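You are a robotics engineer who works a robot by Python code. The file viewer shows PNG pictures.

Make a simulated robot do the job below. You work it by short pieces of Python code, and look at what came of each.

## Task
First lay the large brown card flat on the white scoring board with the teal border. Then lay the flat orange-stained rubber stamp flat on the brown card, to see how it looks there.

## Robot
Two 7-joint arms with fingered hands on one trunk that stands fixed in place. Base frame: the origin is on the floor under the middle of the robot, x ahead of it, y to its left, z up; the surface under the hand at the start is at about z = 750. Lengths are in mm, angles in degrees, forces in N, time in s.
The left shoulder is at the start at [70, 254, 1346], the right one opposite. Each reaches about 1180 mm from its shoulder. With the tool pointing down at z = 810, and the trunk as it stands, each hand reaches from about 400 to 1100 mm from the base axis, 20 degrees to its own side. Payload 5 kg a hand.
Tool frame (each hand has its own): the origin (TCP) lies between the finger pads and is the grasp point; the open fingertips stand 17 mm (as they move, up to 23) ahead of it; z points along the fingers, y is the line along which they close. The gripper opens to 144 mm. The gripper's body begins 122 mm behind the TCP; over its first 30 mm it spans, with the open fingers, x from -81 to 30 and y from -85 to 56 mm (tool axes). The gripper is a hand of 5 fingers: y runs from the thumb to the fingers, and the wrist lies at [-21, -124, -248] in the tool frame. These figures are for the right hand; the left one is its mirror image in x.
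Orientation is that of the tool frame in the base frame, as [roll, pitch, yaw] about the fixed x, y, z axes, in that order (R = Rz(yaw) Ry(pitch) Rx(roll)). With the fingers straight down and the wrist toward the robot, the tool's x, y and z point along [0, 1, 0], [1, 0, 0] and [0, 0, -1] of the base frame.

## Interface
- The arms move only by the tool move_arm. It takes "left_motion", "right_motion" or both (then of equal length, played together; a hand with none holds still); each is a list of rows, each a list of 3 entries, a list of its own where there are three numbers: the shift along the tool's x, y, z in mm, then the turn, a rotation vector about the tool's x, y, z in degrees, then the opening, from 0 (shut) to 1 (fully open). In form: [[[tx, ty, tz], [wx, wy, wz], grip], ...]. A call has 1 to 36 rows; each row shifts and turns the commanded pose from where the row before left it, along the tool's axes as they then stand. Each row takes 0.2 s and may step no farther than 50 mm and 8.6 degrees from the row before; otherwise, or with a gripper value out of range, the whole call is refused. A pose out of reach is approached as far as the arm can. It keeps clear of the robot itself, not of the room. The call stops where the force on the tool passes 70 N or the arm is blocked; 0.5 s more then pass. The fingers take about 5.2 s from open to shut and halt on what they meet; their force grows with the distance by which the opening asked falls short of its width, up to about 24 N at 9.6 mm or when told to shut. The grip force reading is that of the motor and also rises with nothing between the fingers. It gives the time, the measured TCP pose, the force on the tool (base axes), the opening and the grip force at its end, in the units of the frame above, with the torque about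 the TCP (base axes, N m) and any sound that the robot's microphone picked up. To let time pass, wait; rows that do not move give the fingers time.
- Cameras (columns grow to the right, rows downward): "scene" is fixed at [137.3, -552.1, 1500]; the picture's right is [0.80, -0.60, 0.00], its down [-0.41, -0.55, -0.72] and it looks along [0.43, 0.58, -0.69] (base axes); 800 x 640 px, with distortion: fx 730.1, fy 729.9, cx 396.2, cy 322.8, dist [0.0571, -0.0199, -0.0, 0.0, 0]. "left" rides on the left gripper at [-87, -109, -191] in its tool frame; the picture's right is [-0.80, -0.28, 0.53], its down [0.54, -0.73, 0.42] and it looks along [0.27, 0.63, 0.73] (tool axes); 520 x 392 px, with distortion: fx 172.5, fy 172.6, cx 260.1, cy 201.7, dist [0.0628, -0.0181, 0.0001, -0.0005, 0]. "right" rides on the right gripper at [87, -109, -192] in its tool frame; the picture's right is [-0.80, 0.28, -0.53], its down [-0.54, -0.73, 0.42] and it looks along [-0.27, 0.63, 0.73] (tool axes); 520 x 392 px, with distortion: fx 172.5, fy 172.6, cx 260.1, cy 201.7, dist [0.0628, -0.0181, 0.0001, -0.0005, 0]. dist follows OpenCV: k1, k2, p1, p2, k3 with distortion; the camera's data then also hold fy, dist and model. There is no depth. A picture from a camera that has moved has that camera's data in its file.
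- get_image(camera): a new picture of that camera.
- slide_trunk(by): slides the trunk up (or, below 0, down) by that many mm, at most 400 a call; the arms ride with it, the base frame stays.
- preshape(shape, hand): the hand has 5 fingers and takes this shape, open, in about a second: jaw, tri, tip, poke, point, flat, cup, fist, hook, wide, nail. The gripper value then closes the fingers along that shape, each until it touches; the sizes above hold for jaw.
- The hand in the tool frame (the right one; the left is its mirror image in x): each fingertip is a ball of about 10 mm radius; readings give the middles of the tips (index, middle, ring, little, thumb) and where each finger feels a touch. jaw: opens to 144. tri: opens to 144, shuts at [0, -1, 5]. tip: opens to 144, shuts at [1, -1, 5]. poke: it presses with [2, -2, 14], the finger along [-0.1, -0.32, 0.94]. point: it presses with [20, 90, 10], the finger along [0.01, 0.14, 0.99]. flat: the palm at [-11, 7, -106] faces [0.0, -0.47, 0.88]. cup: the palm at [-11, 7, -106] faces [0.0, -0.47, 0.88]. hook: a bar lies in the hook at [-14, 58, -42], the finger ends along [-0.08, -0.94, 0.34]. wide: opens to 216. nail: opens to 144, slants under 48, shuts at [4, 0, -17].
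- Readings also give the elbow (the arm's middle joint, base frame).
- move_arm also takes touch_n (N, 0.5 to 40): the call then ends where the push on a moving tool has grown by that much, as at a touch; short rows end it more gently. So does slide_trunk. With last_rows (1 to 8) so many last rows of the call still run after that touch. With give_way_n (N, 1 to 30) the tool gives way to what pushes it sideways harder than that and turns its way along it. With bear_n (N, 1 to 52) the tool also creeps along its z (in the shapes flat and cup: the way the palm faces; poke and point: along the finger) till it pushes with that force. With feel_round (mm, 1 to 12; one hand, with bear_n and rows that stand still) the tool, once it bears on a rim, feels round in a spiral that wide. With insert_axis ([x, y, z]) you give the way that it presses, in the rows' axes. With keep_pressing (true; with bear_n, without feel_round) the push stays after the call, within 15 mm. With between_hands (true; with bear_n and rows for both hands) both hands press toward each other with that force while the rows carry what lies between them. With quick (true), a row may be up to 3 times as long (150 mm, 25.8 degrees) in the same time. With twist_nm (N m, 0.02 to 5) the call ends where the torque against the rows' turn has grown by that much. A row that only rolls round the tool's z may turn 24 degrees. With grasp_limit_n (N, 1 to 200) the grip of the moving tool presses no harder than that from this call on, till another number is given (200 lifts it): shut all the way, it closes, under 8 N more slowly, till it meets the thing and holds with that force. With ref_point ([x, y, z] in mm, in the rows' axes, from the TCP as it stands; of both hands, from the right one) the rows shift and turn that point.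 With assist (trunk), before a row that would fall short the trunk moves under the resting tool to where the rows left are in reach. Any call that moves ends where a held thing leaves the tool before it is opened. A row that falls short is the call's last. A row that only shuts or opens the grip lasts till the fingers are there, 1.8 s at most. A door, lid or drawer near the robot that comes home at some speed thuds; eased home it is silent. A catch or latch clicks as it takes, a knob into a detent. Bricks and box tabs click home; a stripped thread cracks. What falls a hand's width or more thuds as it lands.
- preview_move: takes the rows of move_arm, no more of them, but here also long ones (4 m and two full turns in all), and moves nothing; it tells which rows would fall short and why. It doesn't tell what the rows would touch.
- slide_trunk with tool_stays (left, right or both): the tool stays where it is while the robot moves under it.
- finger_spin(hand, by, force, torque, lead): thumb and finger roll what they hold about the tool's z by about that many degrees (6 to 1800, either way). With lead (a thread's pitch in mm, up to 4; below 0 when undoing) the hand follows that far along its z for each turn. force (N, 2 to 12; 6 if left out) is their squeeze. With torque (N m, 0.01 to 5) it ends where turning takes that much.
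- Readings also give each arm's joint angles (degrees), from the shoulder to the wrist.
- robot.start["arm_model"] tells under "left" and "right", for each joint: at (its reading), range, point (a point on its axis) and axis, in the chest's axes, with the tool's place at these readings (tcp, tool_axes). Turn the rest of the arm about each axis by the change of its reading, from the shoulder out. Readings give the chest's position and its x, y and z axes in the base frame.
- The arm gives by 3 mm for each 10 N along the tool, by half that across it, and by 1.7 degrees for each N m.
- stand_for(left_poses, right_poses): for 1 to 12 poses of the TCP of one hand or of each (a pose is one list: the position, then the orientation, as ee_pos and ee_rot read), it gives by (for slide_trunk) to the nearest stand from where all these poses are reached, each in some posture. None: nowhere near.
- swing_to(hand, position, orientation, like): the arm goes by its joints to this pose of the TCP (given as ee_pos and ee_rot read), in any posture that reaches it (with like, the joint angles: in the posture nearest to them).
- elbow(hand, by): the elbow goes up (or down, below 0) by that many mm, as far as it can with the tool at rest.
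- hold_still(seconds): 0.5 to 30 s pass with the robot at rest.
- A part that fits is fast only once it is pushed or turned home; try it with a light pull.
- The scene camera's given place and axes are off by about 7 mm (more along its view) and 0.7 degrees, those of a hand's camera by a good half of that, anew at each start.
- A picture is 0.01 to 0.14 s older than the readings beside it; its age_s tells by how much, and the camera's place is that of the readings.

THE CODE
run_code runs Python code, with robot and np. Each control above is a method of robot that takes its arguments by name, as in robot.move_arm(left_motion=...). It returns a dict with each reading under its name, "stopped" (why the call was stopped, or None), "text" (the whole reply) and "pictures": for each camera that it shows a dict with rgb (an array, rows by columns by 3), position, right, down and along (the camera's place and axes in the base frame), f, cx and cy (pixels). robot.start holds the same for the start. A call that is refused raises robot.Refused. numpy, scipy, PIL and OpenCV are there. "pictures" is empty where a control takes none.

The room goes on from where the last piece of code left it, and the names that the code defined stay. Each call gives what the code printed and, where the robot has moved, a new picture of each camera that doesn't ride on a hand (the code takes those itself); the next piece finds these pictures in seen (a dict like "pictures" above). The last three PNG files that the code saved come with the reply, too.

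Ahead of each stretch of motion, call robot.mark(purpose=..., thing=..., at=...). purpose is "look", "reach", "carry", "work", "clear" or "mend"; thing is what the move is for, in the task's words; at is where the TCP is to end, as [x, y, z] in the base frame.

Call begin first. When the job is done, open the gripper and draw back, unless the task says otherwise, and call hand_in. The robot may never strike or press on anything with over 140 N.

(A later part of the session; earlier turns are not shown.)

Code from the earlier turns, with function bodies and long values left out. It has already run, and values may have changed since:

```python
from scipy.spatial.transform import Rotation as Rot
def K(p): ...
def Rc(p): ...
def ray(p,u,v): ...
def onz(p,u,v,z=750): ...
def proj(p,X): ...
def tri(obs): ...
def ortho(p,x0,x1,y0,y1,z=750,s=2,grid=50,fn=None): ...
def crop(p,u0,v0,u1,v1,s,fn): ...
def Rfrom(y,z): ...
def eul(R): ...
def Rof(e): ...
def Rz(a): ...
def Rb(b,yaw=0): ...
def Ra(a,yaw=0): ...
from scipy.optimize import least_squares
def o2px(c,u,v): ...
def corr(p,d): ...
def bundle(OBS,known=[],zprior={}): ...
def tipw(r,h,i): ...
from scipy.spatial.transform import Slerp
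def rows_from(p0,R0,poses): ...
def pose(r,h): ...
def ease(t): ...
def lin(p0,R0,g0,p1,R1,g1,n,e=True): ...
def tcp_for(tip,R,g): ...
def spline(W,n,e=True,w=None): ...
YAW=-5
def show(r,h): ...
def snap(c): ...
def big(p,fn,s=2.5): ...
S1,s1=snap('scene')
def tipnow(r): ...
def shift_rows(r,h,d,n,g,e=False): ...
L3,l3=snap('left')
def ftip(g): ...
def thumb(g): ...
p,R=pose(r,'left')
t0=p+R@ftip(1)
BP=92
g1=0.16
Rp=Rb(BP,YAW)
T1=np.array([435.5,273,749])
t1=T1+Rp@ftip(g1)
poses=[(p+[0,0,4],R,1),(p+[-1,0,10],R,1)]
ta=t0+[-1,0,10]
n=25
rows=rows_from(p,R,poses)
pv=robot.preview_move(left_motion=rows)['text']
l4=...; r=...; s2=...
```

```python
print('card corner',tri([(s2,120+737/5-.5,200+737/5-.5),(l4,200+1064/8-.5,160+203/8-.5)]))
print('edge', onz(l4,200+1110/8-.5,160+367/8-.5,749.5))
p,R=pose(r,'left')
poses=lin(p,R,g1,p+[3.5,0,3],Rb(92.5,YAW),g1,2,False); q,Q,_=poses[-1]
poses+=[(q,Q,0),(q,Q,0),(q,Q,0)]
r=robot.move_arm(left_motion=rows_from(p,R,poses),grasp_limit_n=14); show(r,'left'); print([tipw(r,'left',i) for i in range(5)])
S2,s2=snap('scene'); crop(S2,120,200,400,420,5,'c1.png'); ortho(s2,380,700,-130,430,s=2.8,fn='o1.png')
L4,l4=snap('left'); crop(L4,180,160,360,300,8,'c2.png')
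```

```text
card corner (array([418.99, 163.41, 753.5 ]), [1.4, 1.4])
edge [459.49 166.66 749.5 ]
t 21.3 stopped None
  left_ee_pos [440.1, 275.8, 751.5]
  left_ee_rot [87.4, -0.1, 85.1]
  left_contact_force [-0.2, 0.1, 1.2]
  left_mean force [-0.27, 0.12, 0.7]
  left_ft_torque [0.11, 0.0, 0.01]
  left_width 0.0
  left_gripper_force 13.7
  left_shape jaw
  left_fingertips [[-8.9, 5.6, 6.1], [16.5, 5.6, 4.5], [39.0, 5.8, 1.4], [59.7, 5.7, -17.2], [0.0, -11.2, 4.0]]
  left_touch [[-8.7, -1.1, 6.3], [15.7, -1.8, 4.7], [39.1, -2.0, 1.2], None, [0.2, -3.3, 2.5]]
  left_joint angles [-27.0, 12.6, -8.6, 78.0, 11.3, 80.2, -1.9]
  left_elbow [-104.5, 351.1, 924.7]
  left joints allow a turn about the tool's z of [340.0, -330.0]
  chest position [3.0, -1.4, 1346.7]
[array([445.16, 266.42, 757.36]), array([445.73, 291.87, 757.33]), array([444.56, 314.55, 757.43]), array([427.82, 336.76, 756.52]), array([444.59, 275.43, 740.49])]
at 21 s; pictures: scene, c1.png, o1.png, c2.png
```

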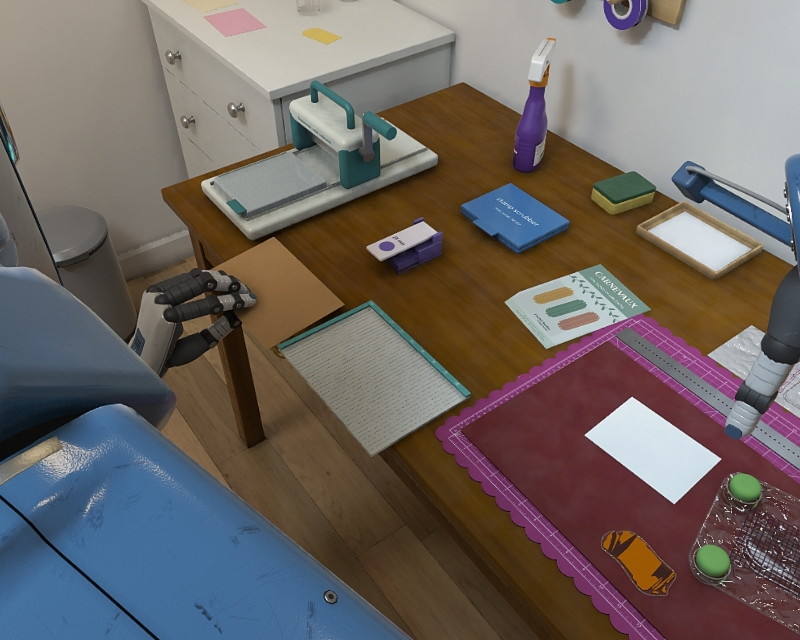

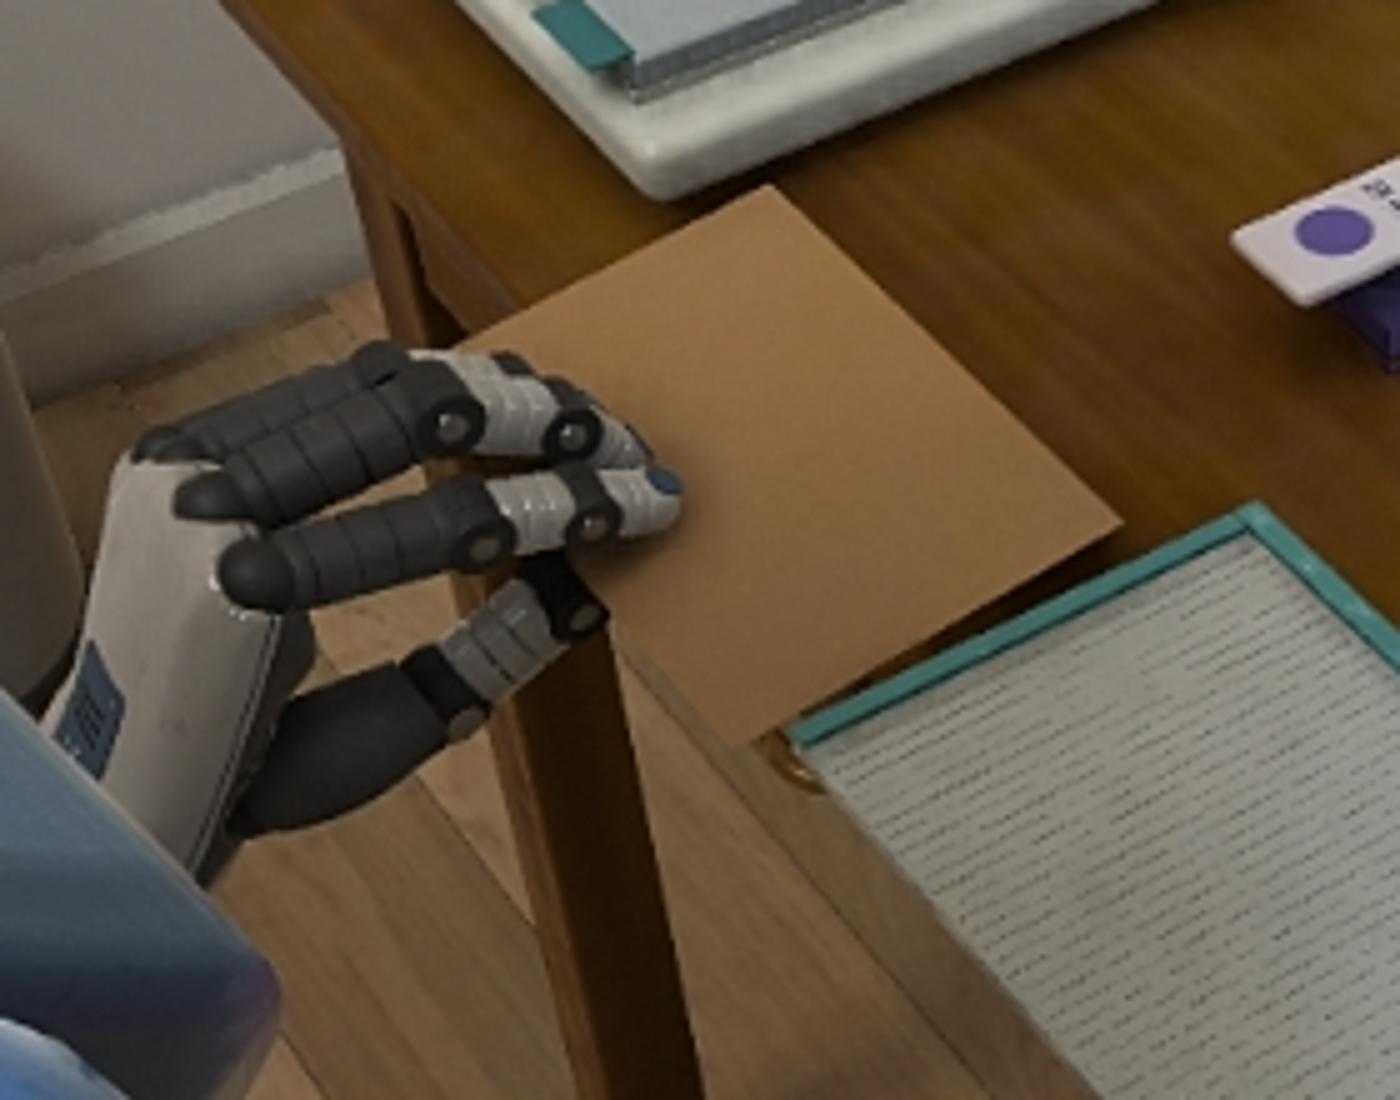

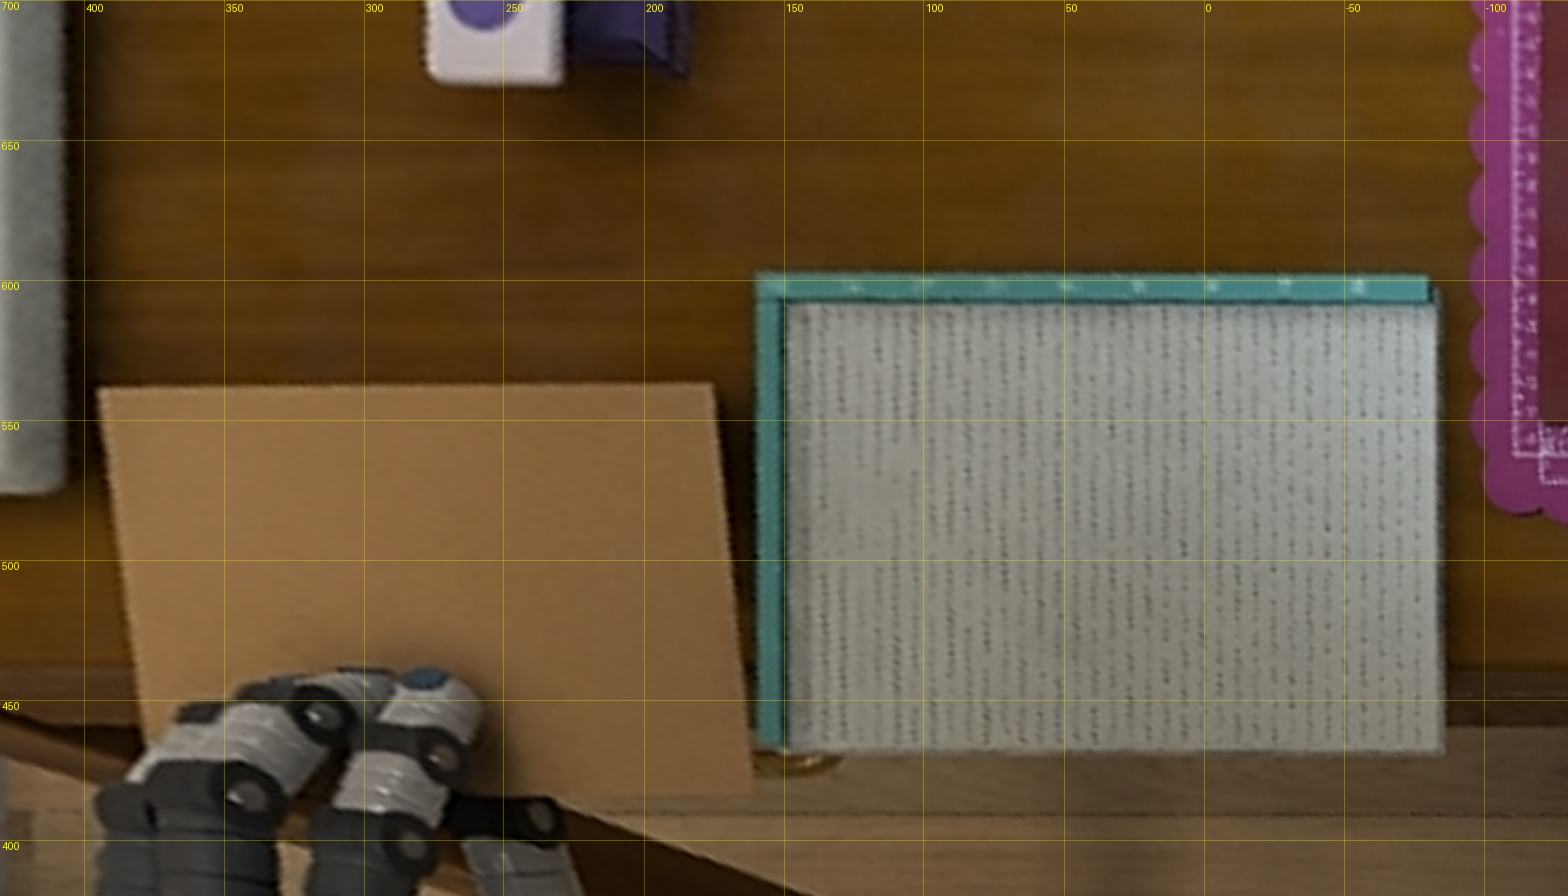

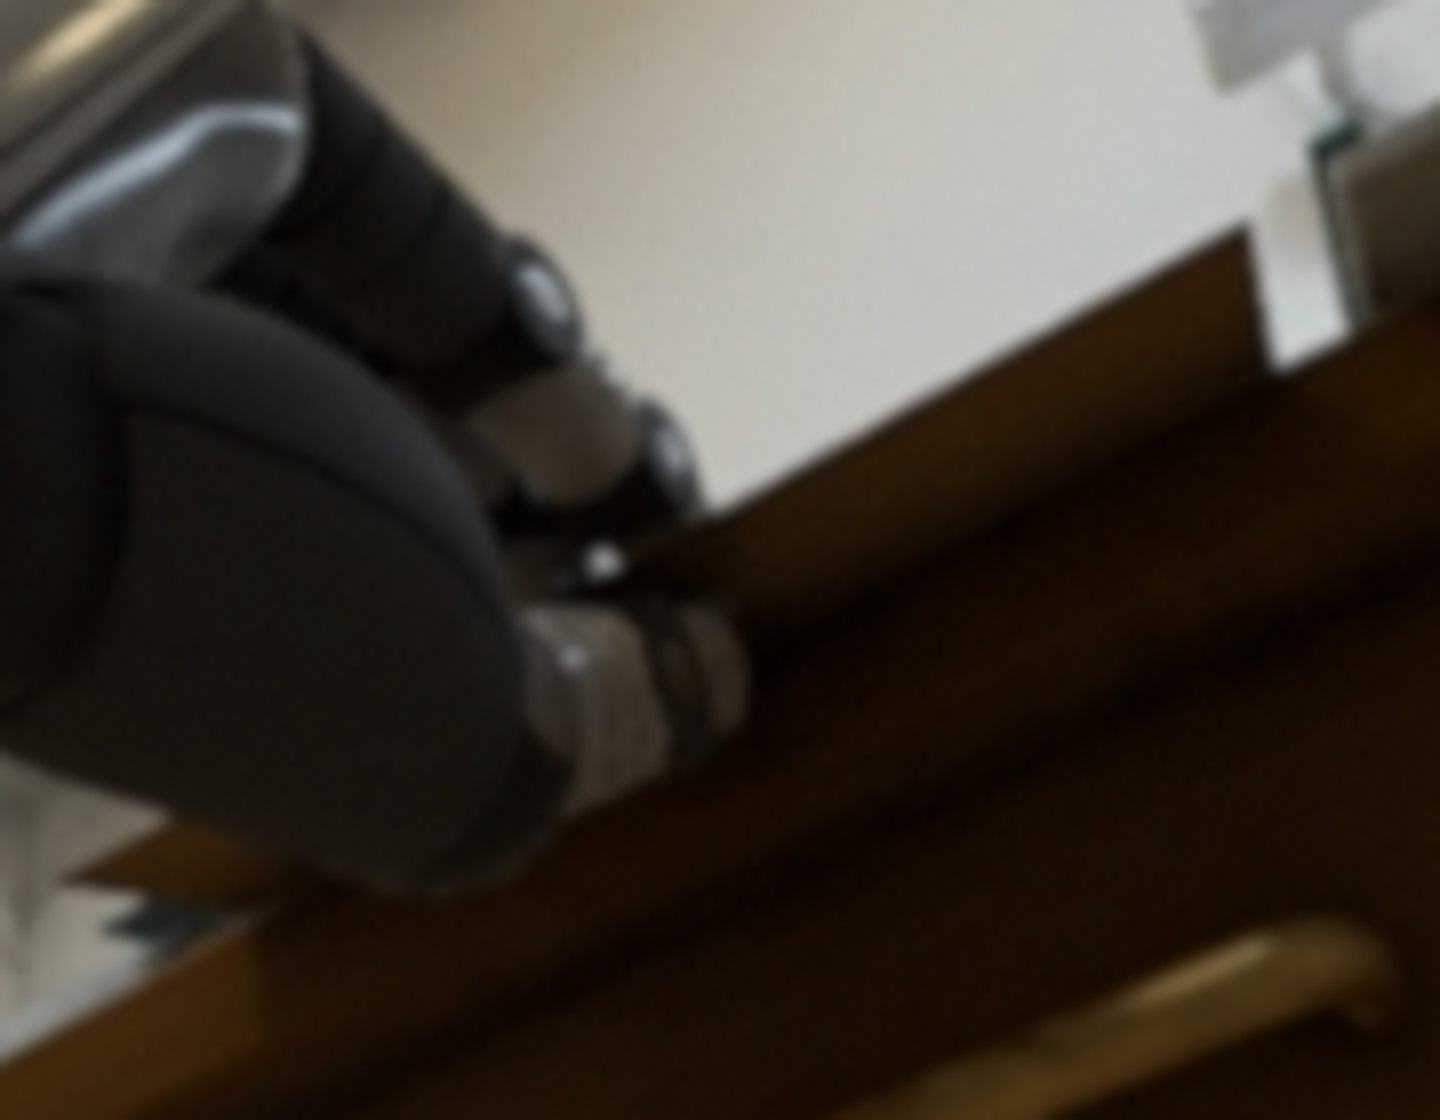

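```python
p,R=pose(r,'left')
robot.mark(purpose='carry',thing='large brown card',at=[408,31,760])
poses=[(p+d,R,0) for d in np.array([[0,0,3],[-1,0,9],[-3,0,17],[-6,0,26],[-10,-2,34],[-14,-6,40]])]
r=robot.move_arm(left_motion=rows_from(p,R,poses)); show(r,'left'); print([tipw(r,'left',i) for i in range(5)])
S2,s2=snap('scene'); crop(S2,120,180,400,400,5,'c1.png'); ortho(s2,380,700,-130,430,z=789,s=2.8,fn='o1.png')
L4,l4=snap('left'); crop(L4,180,160,360,320,8,'c2.png')
```

```text
t 22.9 stopped None
  left_ee_pos [423.6, 267.5, 790.7]
  left_ee_rot [87.6, 0.0, 85.2]
  left_contact_force [-0.7, -0.1, 0.3]
  left_ft_torque [-0.01, 0.01, 0.0]
  left_width 0.0
  left_gripper_force 13.6
  left_shape jaw
  left_fingertips [[-9.1, 6.6, 6.0], [16.5, 5.6, 4.5], [39.0, 4.2, -0.5], [59.7, 5.7, -17.2], [0.0, -11.2, 4.0]]
  left_touch [[-9.4, -1.9, 4.8], [14.6, -3.8, 4.0], [38.8, -4.1, 0.4], None, [0.2, -2.9, 4.5]]
  left_joint angles [-31.9, 13.2, -7.9, 87.1, 11.6, 75.9, -3.1]
  left_elbow [-143.3, 354.9, 943.0]
  left joints allow a turn about the tool's z of [300.0, -330.0]
  chest position [2.8, -1.5, 1346.7]
[array([428.54, 257.95, 797.55]), array([429.23, 283.59, 796.48]), array([426.19, 306.42, 794.88]), array([411.23, 328.45, 795.67]), array([428.05, 267.13, 779.68])]
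at 23 s; pictures: scene, c1.png, o1.png, c2.png
```

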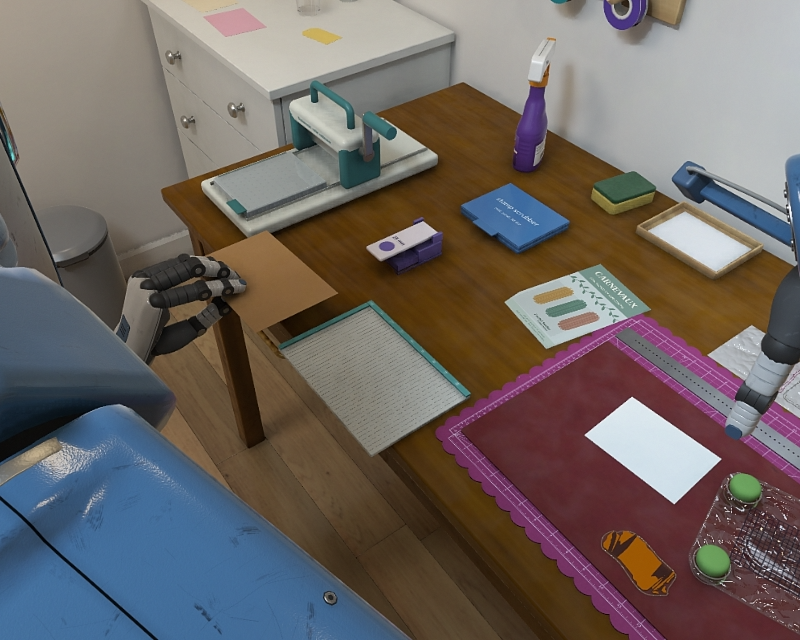

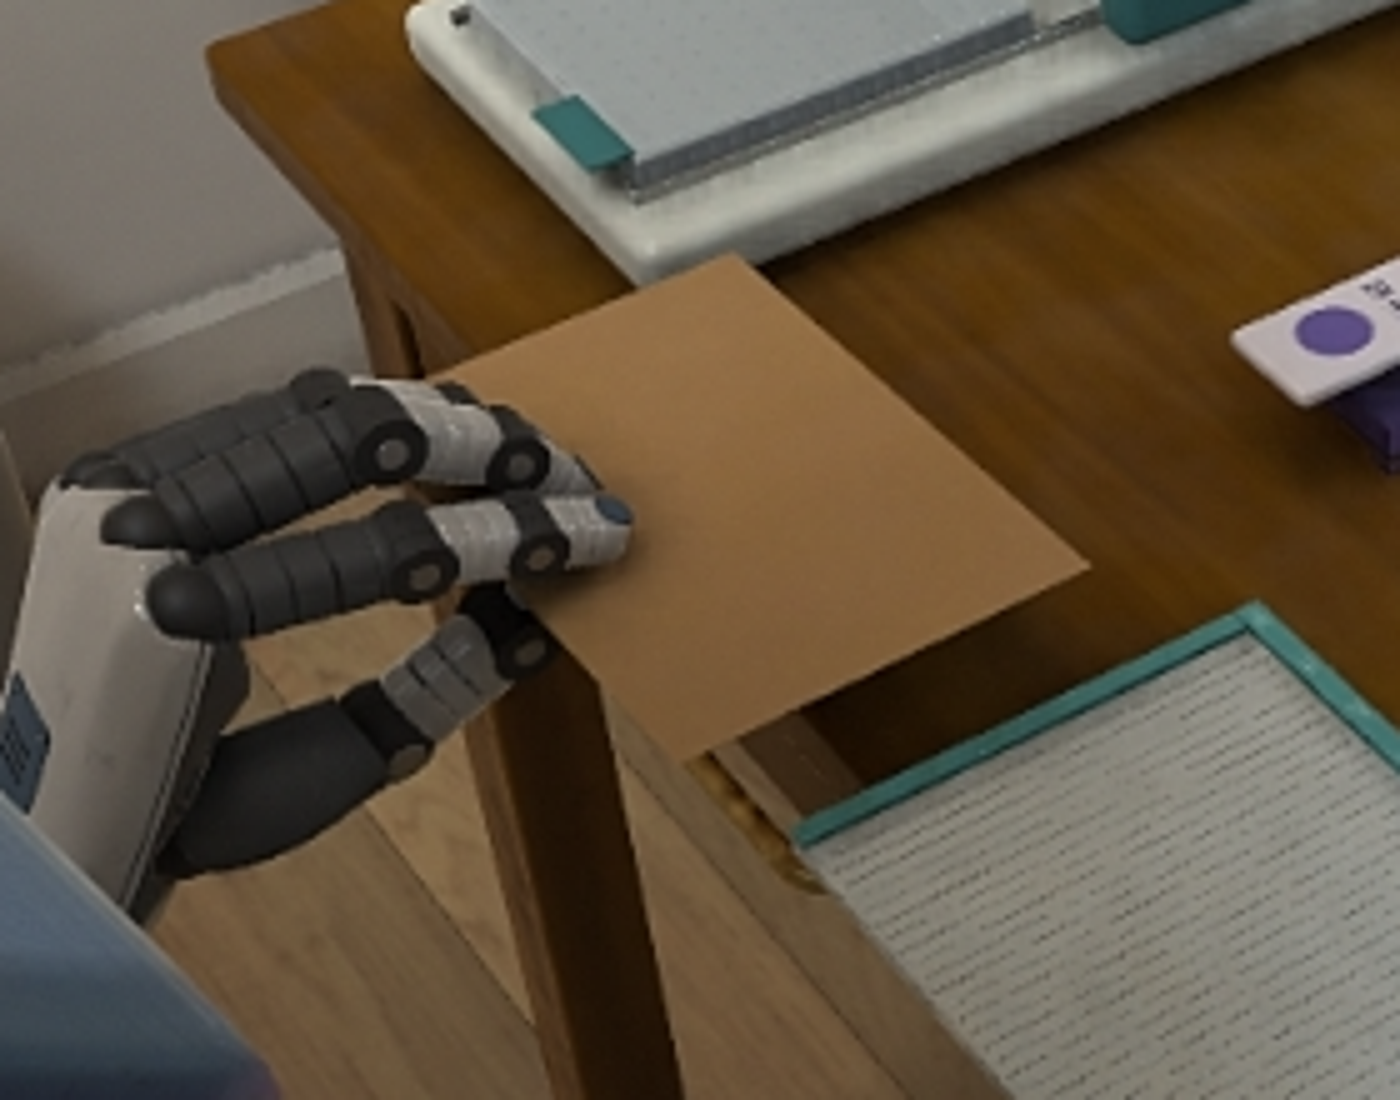

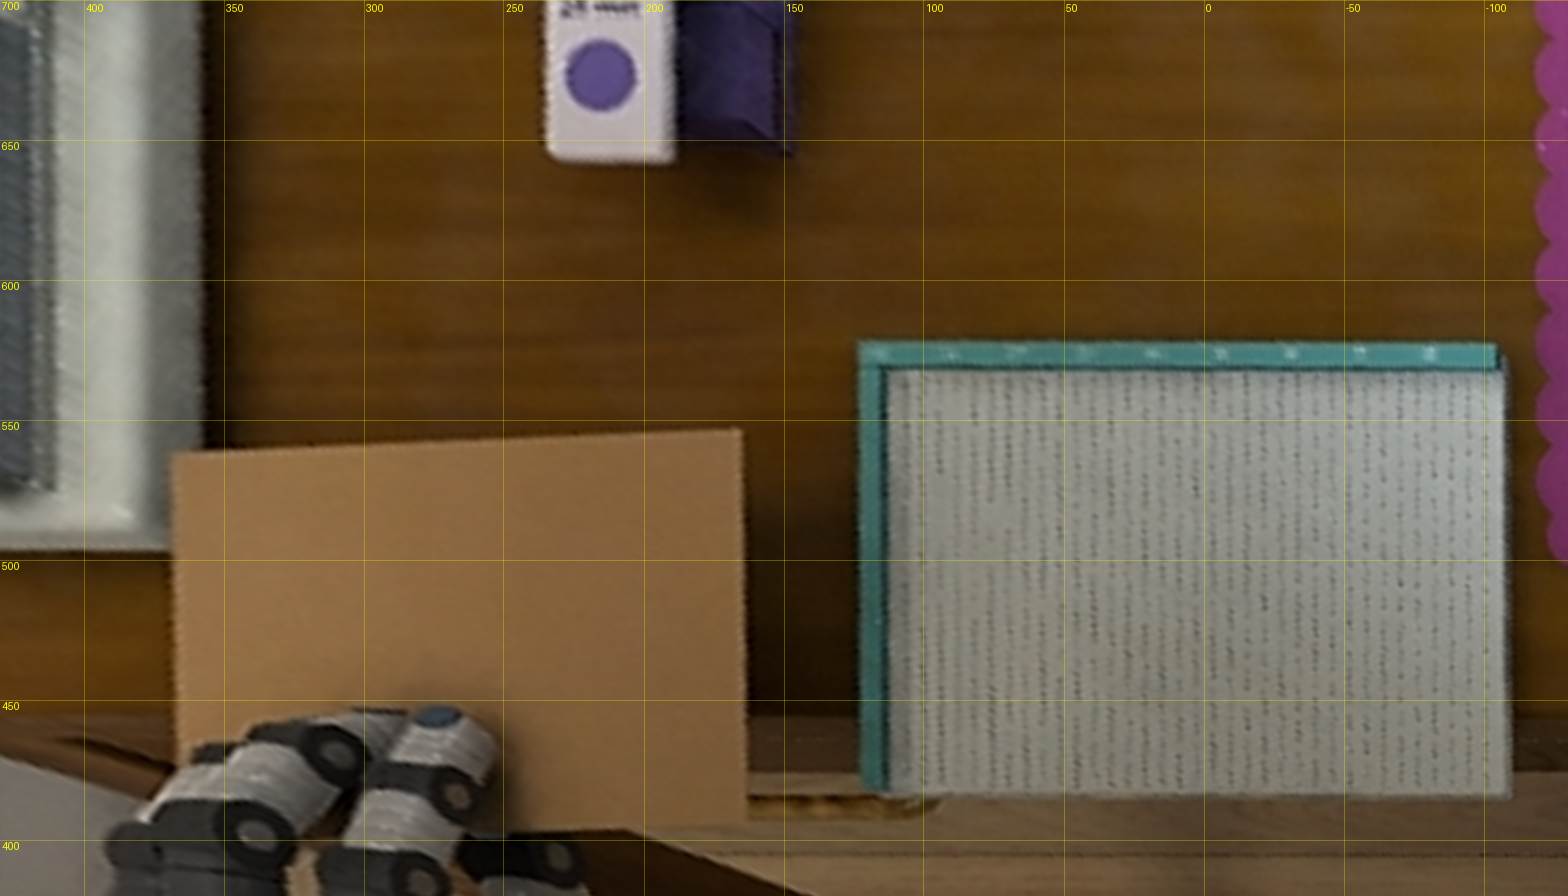

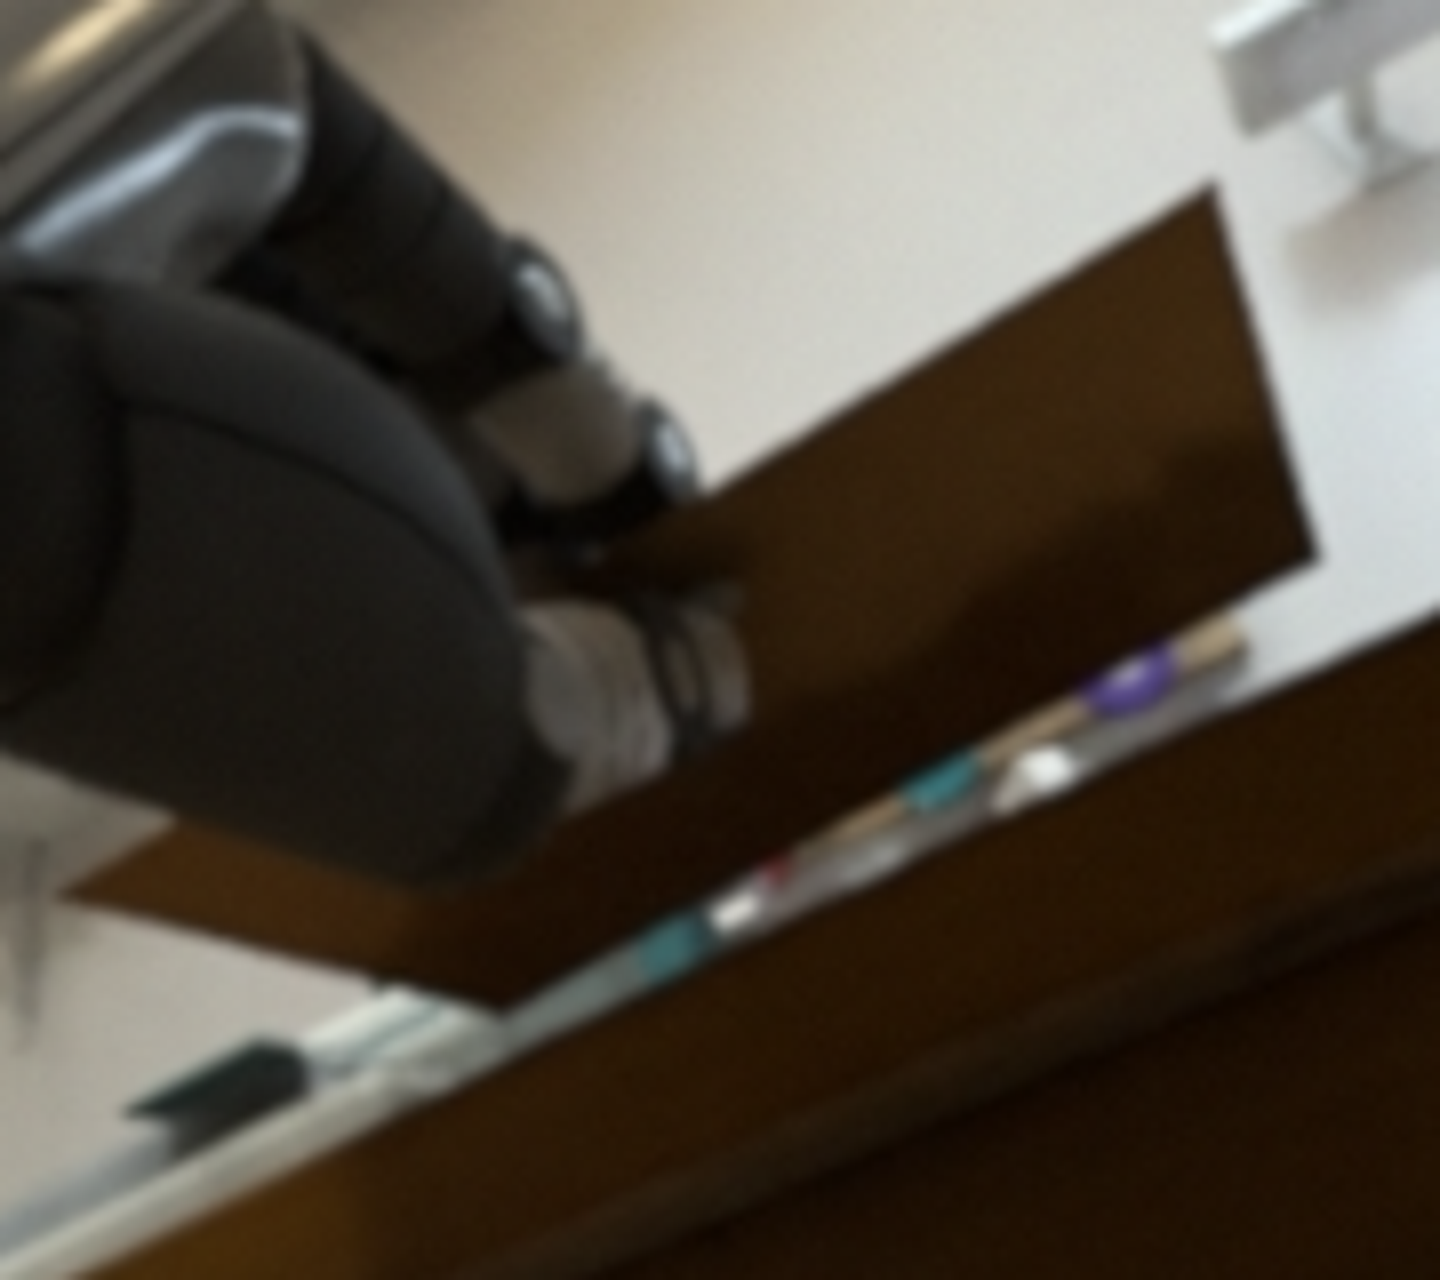

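```python
CW,CH=215.9,139.7
CC={'nr':[-CH/2,-CW/2,0],'fr':[CH/2,-CW/2,0],'fl':[CH/2,CW/2,0],'nl':[-CH/2,CW/2,0]}
def cp(u0,v0,s,u,v): return np.array([u0+u/s-.5,v0+v/s-.5])
def fitcard(obs,x0):
    def res(v):
        Q=Rot.from_rotvec(v[3:],degrees=True).as_matrix()
        return np.concatenate([proj(c,v[:3]+Q@CC[k])[0]-uv for c,k,uv in obs])
    s=least_squares(res,np.r_[x0,0,0,0]); return s.x,s.fun
obs=[(s2,'nr',cp(120,180,5,676,767)),(s2,'fr',cp(120,180,5,1092,567)),(s2,'fl',cp(120,180,5,733,252)),
     (l4,'nr',cp(180,160,8,1214,177)),(l4,'fr',cp(180,160,8,1324,560)),(l4,'fl',cp(180,160,8,503,1020)),(l4,'nl',cp(180,160,8,48,893))]
v,f=fitcard(obs,[470,265,789]); print(v,f)
p,R=pose(r,'left'); Qc=Rot.from_rotvec(v[3:],degrees=True).as_matrix()
c_t=R.T@(v[:3]-p); Qc_t=R.T@Qc; print(c_t)
for k in CC: print(k,v[:3]+Qc@CC[k])
ortho(s1,400,620,-110,180,z=755.5,s=5,grid=10,fn='o1.png')
```

```text
[470.34 266.41 792.63  -2.88   0.36   0.68] [-1.33 -1.79 -1.21 -0.89 -1.25 -0.87  1.55  0.03  1.47  0.54  0.73  0.33
  0.81  0.38]
[ 2.83 -0.02 46.71]
nr [401.79 157.79 798.52]
fr [541.48 159.42 797.59]
fl [538.89 375.03 786.75]
nl [399.2  373.4  787.67]
at 23 s; pictures: o1.png
```

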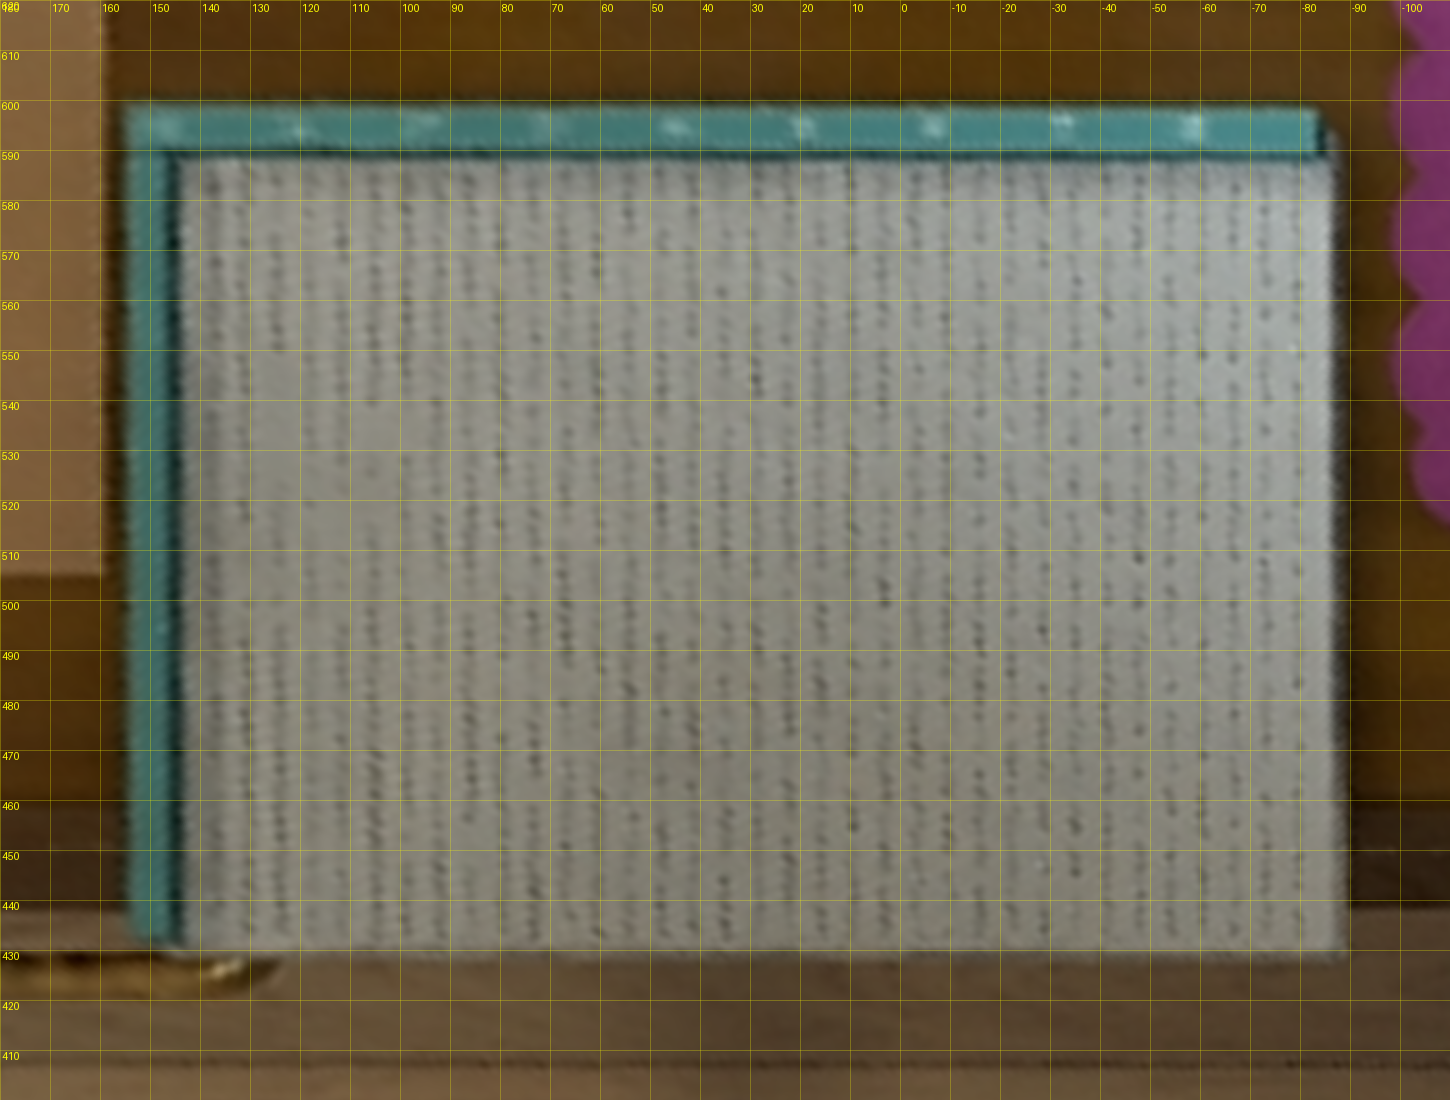

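```python
p,R=pose(r,'left')
Rt=Rot.from_euler('y',0.7,degrees=True).as_matrix()@Qc.T@R; print(eul(Rt))
n=15
Wp=spline([p,[412,215,796],[408,110,795],[408,50,786],[408.5,30,772]],n)
sl=Slerp([0,1],Rot.from_matrix([R,Rt]))
poses=[(w,sl(min(1,(i+1)/10)).as_matrix(),0) for i,w in enumerate(Wp)]
rows=rows_from(p,R,poses)
ext=[(np.array([409,30,758]),Rt,0),(tcp_for([470,29,768],Rb(40,YAW),1),Rb(40,YAW),1),(tcp_for([525,29,764],Rb(40,YAW),1),Rb(40,YAW),1)]
pv=robot.preview_move(left_motion=rows_from(p,R,poses+ext))['text'];print(pv)
if pv.startswith('every'):
    r=robot.move_arm(left_motion=rows); show(r,'left'); print([tipw(r,'left',i) for i in range(5)])
    S2,s2=snap('scene'); crop(S2,180,260,480,480,5,'c1.png'); ortho(s2,360,620,-130,180,z=r['left_ee_pos'][2]-2.5,s=5,grid=10,fn='o1.png')
    L4,l4=snap('left'); crop(L4,180,160,380,320,7,'c2.png')
```

```text
[88.19 -2.84 84.49]
every row is in reach
left fingertips at the last pose, as now bent (base frame): [[466.0, 22.0, 715.0], [468.0, 46.0, 716.0], [465.0, 71.0, 718.0], [458.0, 92.0, 732.0], [453.0, 33.0, 705.0]]
t 26.3 stopped None
  left_ee_pos [407.2, 31.2, 770.7]
  left_ee_rot [88.1, -2.7, 84.3]
  left_contact_force [0.6, -0.7, 0.3]
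  left_ft_torque [0.0, 0.02, 0.03]
  left_width 0.0
  left_gripper_force 14.4
  left_shape jaw
  left_fingertips [[-9.1, 6.6, 6.0], [15.4, 4.9, 5.7], [39.7, 3.1, 0.5], [59.7, 5.7, -17.2], [0.0, -11.2, 4.0]]
  left_touch [[-8.8, -1.9, 5.3], [13.7, -2.6, 4.0], [38.7, -4.4, -0.9], None, [-0.1, -2.4, 3.9]]
  left_joint angles [-24.2, 8.4, -34.2, 80.7, 16.0, 78.3, -29.5]
  left_elbow [-93.5, 303.9, 909.9]
  left joints allow a turn about the tool's z of [290.0, -30.0]
  chest position [3.7, -1.7, 1345.8]
[array([412.01,  21.26, 777.06]), array([414.21,  45.72, 776.51]), array([411.52,  70.47, 775.68]), array([395.81,  92.02, 778.63]), array([411.6 ,  31.28, 759.65])]
at 26 s; pictures: scene, c1.png, o1.png, c2.png
```

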